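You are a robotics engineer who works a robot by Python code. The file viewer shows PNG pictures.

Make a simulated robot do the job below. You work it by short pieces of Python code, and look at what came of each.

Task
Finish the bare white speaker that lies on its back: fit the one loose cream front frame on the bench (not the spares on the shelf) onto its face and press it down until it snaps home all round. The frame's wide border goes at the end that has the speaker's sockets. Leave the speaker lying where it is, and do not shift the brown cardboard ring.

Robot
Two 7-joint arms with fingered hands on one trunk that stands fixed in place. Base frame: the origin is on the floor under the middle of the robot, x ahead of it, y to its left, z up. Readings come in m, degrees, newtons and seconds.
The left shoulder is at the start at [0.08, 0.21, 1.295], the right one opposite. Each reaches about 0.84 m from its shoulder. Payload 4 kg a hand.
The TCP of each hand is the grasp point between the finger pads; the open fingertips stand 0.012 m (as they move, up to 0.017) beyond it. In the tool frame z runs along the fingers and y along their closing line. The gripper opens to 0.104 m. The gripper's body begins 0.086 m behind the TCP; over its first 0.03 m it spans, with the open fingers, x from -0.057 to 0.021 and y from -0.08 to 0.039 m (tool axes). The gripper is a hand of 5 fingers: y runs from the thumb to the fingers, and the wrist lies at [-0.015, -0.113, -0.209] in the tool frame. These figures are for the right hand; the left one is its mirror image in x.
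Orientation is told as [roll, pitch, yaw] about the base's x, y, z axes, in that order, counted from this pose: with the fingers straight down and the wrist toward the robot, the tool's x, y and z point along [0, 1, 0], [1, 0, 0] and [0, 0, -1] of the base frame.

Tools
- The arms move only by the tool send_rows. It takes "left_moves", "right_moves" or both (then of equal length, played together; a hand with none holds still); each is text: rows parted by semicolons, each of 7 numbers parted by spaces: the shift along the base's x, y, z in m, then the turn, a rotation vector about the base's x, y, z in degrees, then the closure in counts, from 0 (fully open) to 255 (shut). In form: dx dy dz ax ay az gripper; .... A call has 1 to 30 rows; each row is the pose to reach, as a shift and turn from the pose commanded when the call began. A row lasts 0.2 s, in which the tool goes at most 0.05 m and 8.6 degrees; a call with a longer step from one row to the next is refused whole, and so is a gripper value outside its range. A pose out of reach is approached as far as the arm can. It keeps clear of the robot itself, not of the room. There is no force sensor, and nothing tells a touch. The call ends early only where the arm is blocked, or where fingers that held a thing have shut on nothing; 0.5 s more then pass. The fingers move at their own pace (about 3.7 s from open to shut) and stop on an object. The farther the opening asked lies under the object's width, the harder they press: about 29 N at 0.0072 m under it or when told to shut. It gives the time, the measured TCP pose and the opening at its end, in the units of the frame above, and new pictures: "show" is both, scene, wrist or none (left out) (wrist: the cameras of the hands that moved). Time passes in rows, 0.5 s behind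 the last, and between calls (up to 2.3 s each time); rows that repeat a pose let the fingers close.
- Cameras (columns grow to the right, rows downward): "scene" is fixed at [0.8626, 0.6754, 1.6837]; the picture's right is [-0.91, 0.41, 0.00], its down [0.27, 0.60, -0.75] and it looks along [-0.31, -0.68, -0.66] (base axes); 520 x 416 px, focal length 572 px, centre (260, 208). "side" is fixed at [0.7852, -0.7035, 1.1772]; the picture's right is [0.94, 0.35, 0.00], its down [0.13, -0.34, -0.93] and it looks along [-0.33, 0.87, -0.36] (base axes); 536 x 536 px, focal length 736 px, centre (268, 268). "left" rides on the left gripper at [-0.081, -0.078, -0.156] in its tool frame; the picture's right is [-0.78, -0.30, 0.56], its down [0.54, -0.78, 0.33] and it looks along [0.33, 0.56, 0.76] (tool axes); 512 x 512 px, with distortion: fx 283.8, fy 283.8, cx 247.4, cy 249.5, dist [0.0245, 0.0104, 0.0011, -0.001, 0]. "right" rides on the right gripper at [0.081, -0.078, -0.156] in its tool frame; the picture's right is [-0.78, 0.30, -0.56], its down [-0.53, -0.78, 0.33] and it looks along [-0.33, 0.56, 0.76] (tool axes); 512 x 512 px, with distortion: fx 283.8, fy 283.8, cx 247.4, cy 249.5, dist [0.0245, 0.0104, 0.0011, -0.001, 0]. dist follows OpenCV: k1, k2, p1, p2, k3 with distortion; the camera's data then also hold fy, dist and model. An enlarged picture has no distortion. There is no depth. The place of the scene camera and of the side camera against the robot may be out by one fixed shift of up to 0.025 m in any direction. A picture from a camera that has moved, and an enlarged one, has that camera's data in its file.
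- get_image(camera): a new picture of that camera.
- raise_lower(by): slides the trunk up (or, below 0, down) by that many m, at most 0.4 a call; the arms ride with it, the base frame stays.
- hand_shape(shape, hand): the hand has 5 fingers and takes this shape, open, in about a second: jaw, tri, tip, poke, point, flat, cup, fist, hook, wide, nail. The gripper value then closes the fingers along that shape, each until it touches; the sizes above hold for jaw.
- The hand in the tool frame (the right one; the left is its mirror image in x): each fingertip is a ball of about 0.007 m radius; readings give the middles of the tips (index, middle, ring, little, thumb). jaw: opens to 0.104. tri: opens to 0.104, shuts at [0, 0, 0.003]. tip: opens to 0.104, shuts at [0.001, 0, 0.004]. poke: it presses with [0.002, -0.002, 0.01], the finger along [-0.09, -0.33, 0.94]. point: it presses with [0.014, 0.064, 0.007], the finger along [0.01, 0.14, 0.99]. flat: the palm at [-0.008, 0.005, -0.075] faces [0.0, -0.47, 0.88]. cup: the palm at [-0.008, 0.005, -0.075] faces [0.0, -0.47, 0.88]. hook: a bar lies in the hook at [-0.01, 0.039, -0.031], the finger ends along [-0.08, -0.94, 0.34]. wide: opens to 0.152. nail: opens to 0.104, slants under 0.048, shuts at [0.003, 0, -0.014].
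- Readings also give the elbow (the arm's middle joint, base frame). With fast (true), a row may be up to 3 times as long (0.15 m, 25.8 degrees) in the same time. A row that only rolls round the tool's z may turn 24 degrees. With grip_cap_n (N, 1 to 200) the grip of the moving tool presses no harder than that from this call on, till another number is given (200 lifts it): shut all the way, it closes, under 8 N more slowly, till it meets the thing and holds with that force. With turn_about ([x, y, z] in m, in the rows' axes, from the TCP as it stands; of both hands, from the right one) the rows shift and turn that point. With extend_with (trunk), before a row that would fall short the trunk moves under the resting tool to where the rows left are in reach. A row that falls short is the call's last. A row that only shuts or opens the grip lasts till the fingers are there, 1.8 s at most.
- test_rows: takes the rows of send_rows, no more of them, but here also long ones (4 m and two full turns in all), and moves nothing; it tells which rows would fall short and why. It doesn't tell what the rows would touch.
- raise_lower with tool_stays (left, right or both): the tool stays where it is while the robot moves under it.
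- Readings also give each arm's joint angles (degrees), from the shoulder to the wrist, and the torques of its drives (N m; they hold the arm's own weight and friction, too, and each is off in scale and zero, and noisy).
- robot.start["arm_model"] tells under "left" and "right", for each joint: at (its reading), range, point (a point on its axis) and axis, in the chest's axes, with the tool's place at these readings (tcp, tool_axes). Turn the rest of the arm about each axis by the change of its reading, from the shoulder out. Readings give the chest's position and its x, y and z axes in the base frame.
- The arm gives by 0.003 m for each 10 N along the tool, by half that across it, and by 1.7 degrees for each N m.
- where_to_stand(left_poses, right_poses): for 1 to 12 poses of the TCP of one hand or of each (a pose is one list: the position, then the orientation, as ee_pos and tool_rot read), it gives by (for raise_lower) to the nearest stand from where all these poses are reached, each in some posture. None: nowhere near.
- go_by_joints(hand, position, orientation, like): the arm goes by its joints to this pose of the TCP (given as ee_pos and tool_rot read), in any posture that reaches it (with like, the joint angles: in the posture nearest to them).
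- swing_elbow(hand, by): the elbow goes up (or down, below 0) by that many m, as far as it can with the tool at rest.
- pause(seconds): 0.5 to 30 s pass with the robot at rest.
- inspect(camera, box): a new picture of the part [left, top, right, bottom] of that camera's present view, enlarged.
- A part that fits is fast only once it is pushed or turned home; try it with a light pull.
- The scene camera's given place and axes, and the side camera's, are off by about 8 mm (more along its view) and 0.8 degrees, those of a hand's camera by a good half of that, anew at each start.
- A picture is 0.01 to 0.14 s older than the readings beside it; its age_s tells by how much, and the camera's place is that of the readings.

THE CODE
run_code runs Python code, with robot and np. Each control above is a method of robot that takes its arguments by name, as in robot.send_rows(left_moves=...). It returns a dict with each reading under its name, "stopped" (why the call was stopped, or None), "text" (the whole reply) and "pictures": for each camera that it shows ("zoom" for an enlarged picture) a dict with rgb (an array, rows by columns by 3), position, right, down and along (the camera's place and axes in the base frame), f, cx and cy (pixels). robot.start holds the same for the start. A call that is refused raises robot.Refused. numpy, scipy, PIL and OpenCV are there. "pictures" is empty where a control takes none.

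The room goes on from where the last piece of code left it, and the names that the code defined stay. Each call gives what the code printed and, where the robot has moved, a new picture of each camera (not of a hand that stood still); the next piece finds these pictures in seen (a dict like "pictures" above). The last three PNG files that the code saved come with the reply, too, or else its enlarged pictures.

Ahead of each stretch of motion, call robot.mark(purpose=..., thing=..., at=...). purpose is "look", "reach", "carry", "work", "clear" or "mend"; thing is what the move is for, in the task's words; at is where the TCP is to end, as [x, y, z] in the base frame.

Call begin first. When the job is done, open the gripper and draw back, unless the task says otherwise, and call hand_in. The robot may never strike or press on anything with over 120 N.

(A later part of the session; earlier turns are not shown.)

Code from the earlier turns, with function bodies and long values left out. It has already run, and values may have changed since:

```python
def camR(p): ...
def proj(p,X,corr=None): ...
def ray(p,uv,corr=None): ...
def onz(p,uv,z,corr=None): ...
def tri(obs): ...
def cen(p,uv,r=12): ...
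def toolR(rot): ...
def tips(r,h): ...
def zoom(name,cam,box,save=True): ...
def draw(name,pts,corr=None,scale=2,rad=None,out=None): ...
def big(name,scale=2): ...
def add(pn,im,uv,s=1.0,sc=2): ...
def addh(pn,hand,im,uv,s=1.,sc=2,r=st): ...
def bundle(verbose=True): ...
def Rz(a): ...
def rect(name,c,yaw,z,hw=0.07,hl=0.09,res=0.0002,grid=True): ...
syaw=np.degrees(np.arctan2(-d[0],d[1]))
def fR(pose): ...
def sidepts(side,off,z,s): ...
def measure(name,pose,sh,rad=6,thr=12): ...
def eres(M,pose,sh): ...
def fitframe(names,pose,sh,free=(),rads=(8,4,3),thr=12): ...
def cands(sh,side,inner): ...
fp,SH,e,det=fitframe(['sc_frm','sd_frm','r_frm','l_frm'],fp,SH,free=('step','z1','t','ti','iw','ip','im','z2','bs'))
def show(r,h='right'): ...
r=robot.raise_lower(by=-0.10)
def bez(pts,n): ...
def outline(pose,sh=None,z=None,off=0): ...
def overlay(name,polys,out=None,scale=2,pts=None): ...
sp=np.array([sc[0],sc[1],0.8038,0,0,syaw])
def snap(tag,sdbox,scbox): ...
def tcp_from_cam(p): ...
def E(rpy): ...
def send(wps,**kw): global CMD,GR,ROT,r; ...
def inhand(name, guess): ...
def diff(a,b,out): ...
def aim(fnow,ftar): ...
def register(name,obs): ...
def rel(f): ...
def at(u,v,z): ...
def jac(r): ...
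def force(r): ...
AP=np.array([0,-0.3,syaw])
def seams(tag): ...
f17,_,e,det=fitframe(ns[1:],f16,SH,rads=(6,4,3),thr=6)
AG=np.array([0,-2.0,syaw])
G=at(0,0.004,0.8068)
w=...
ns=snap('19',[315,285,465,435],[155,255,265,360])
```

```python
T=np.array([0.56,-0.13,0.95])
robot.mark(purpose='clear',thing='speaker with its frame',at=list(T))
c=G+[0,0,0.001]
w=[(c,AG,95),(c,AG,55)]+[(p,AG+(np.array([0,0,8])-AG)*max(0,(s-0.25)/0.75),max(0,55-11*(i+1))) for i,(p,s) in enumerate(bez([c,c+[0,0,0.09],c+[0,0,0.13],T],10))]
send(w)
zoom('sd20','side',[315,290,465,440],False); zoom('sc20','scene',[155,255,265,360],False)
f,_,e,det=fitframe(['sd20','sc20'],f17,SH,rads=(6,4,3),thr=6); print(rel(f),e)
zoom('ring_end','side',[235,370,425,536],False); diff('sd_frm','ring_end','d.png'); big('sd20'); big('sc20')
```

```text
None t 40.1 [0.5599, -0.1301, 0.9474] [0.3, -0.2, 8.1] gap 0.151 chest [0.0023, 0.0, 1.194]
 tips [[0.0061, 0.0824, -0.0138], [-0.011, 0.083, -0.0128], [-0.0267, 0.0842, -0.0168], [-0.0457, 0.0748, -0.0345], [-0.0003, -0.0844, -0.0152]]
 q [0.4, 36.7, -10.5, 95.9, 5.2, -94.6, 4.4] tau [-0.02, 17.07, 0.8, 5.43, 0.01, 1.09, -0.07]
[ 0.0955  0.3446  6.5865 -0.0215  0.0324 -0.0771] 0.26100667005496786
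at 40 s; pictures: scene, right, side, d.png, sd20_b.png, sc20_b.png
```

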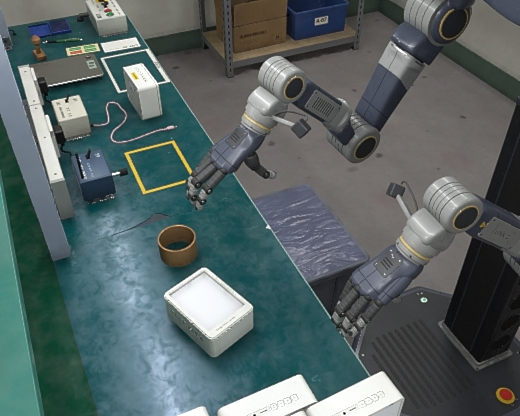

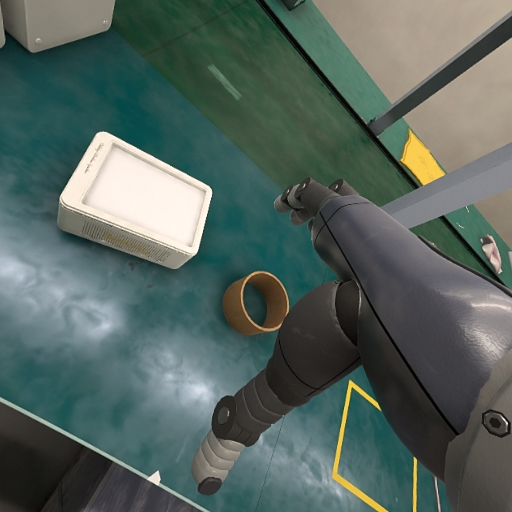

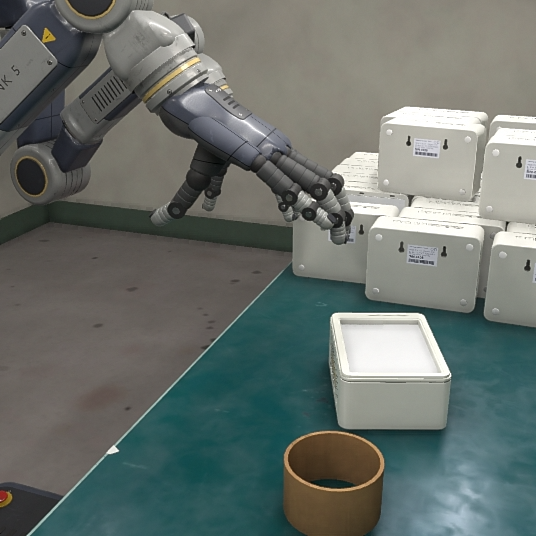

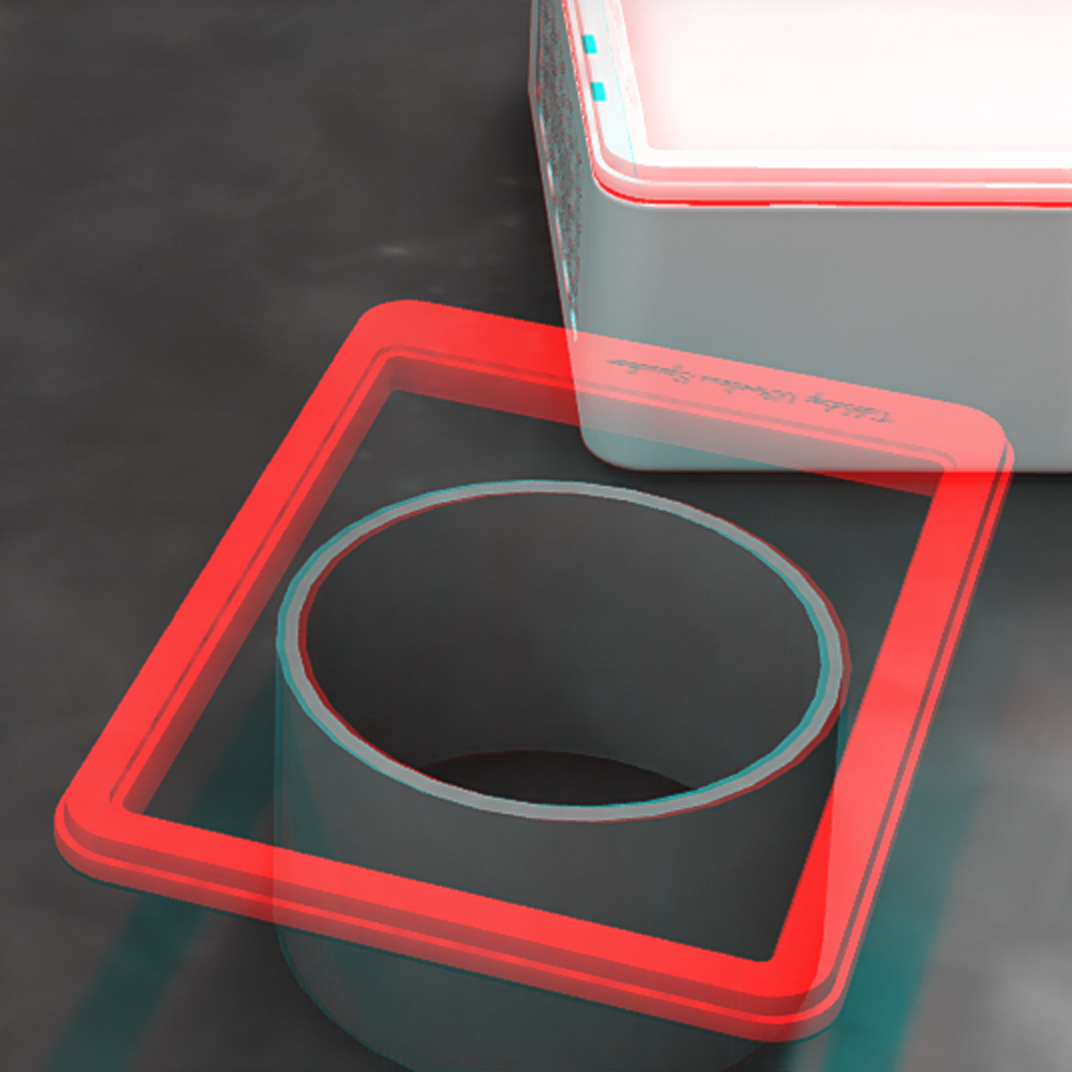

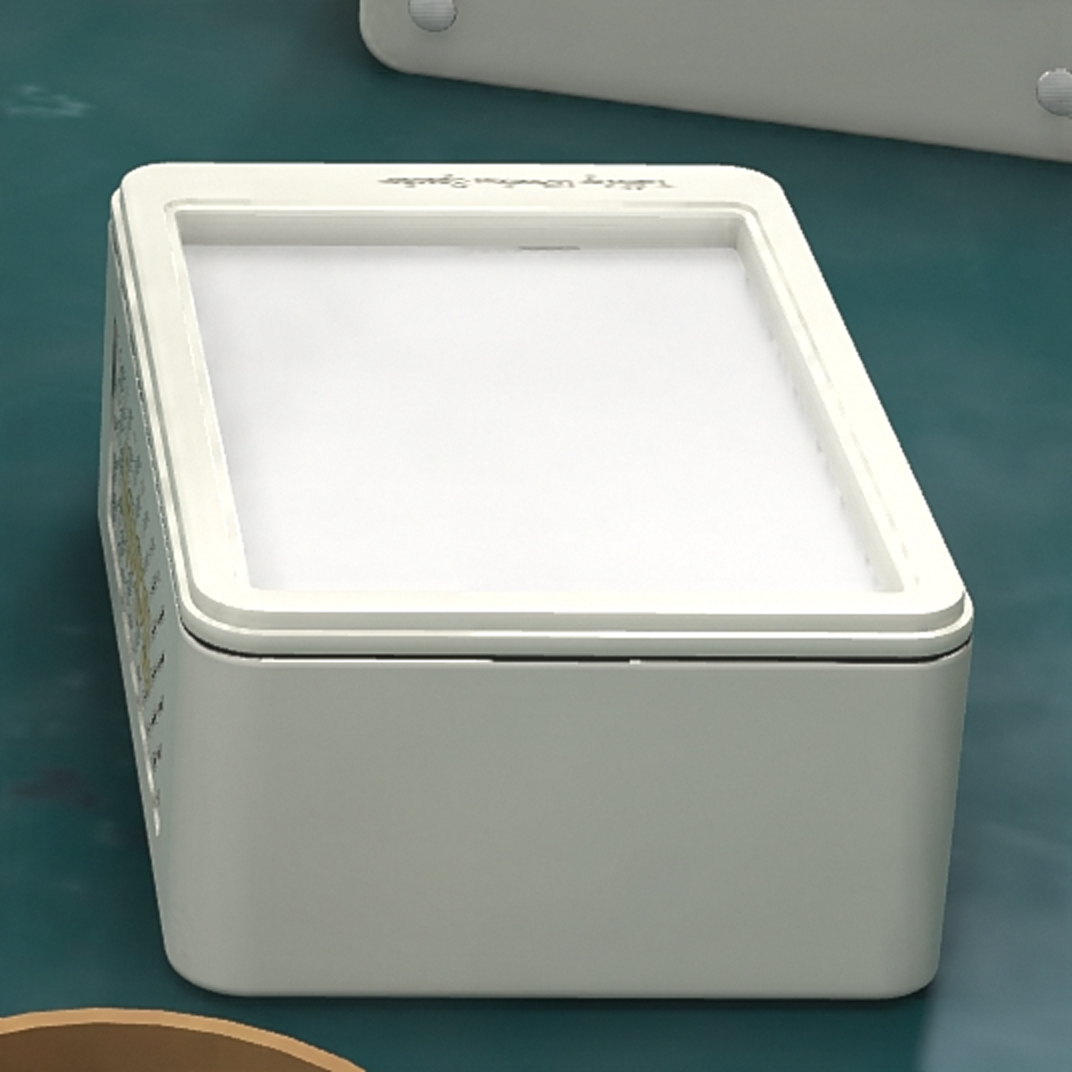

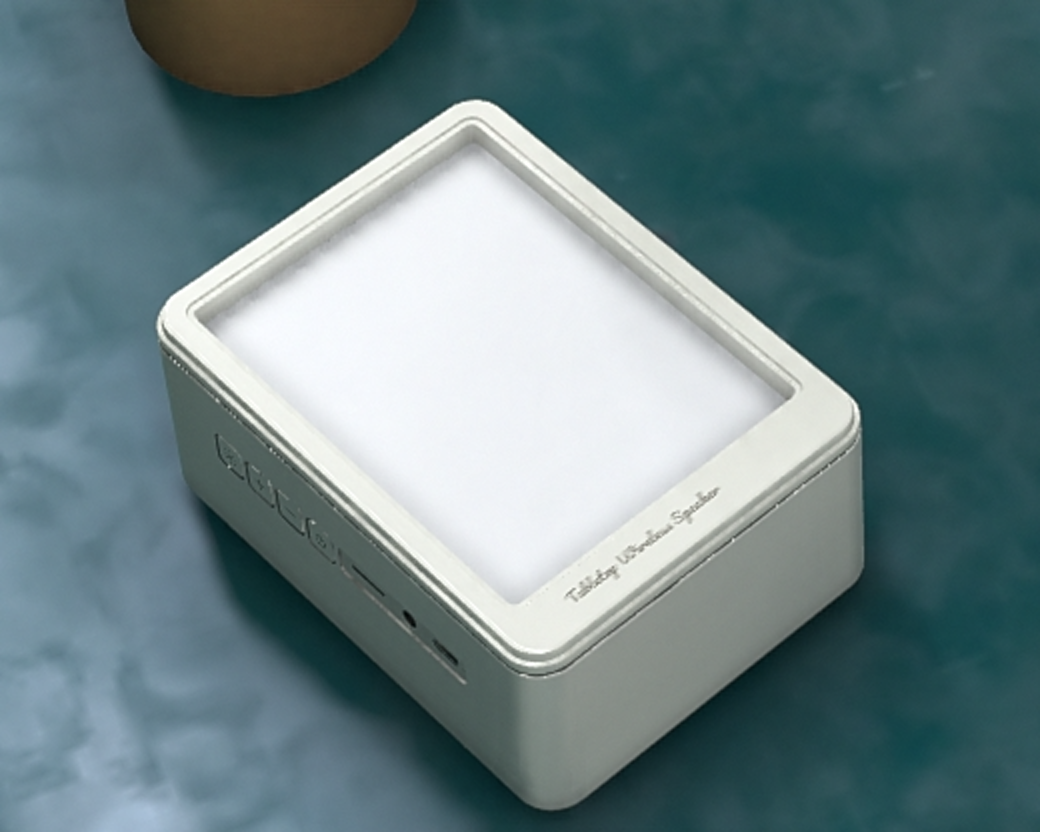

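Request:
hand_in()

```text
Handed in.
```

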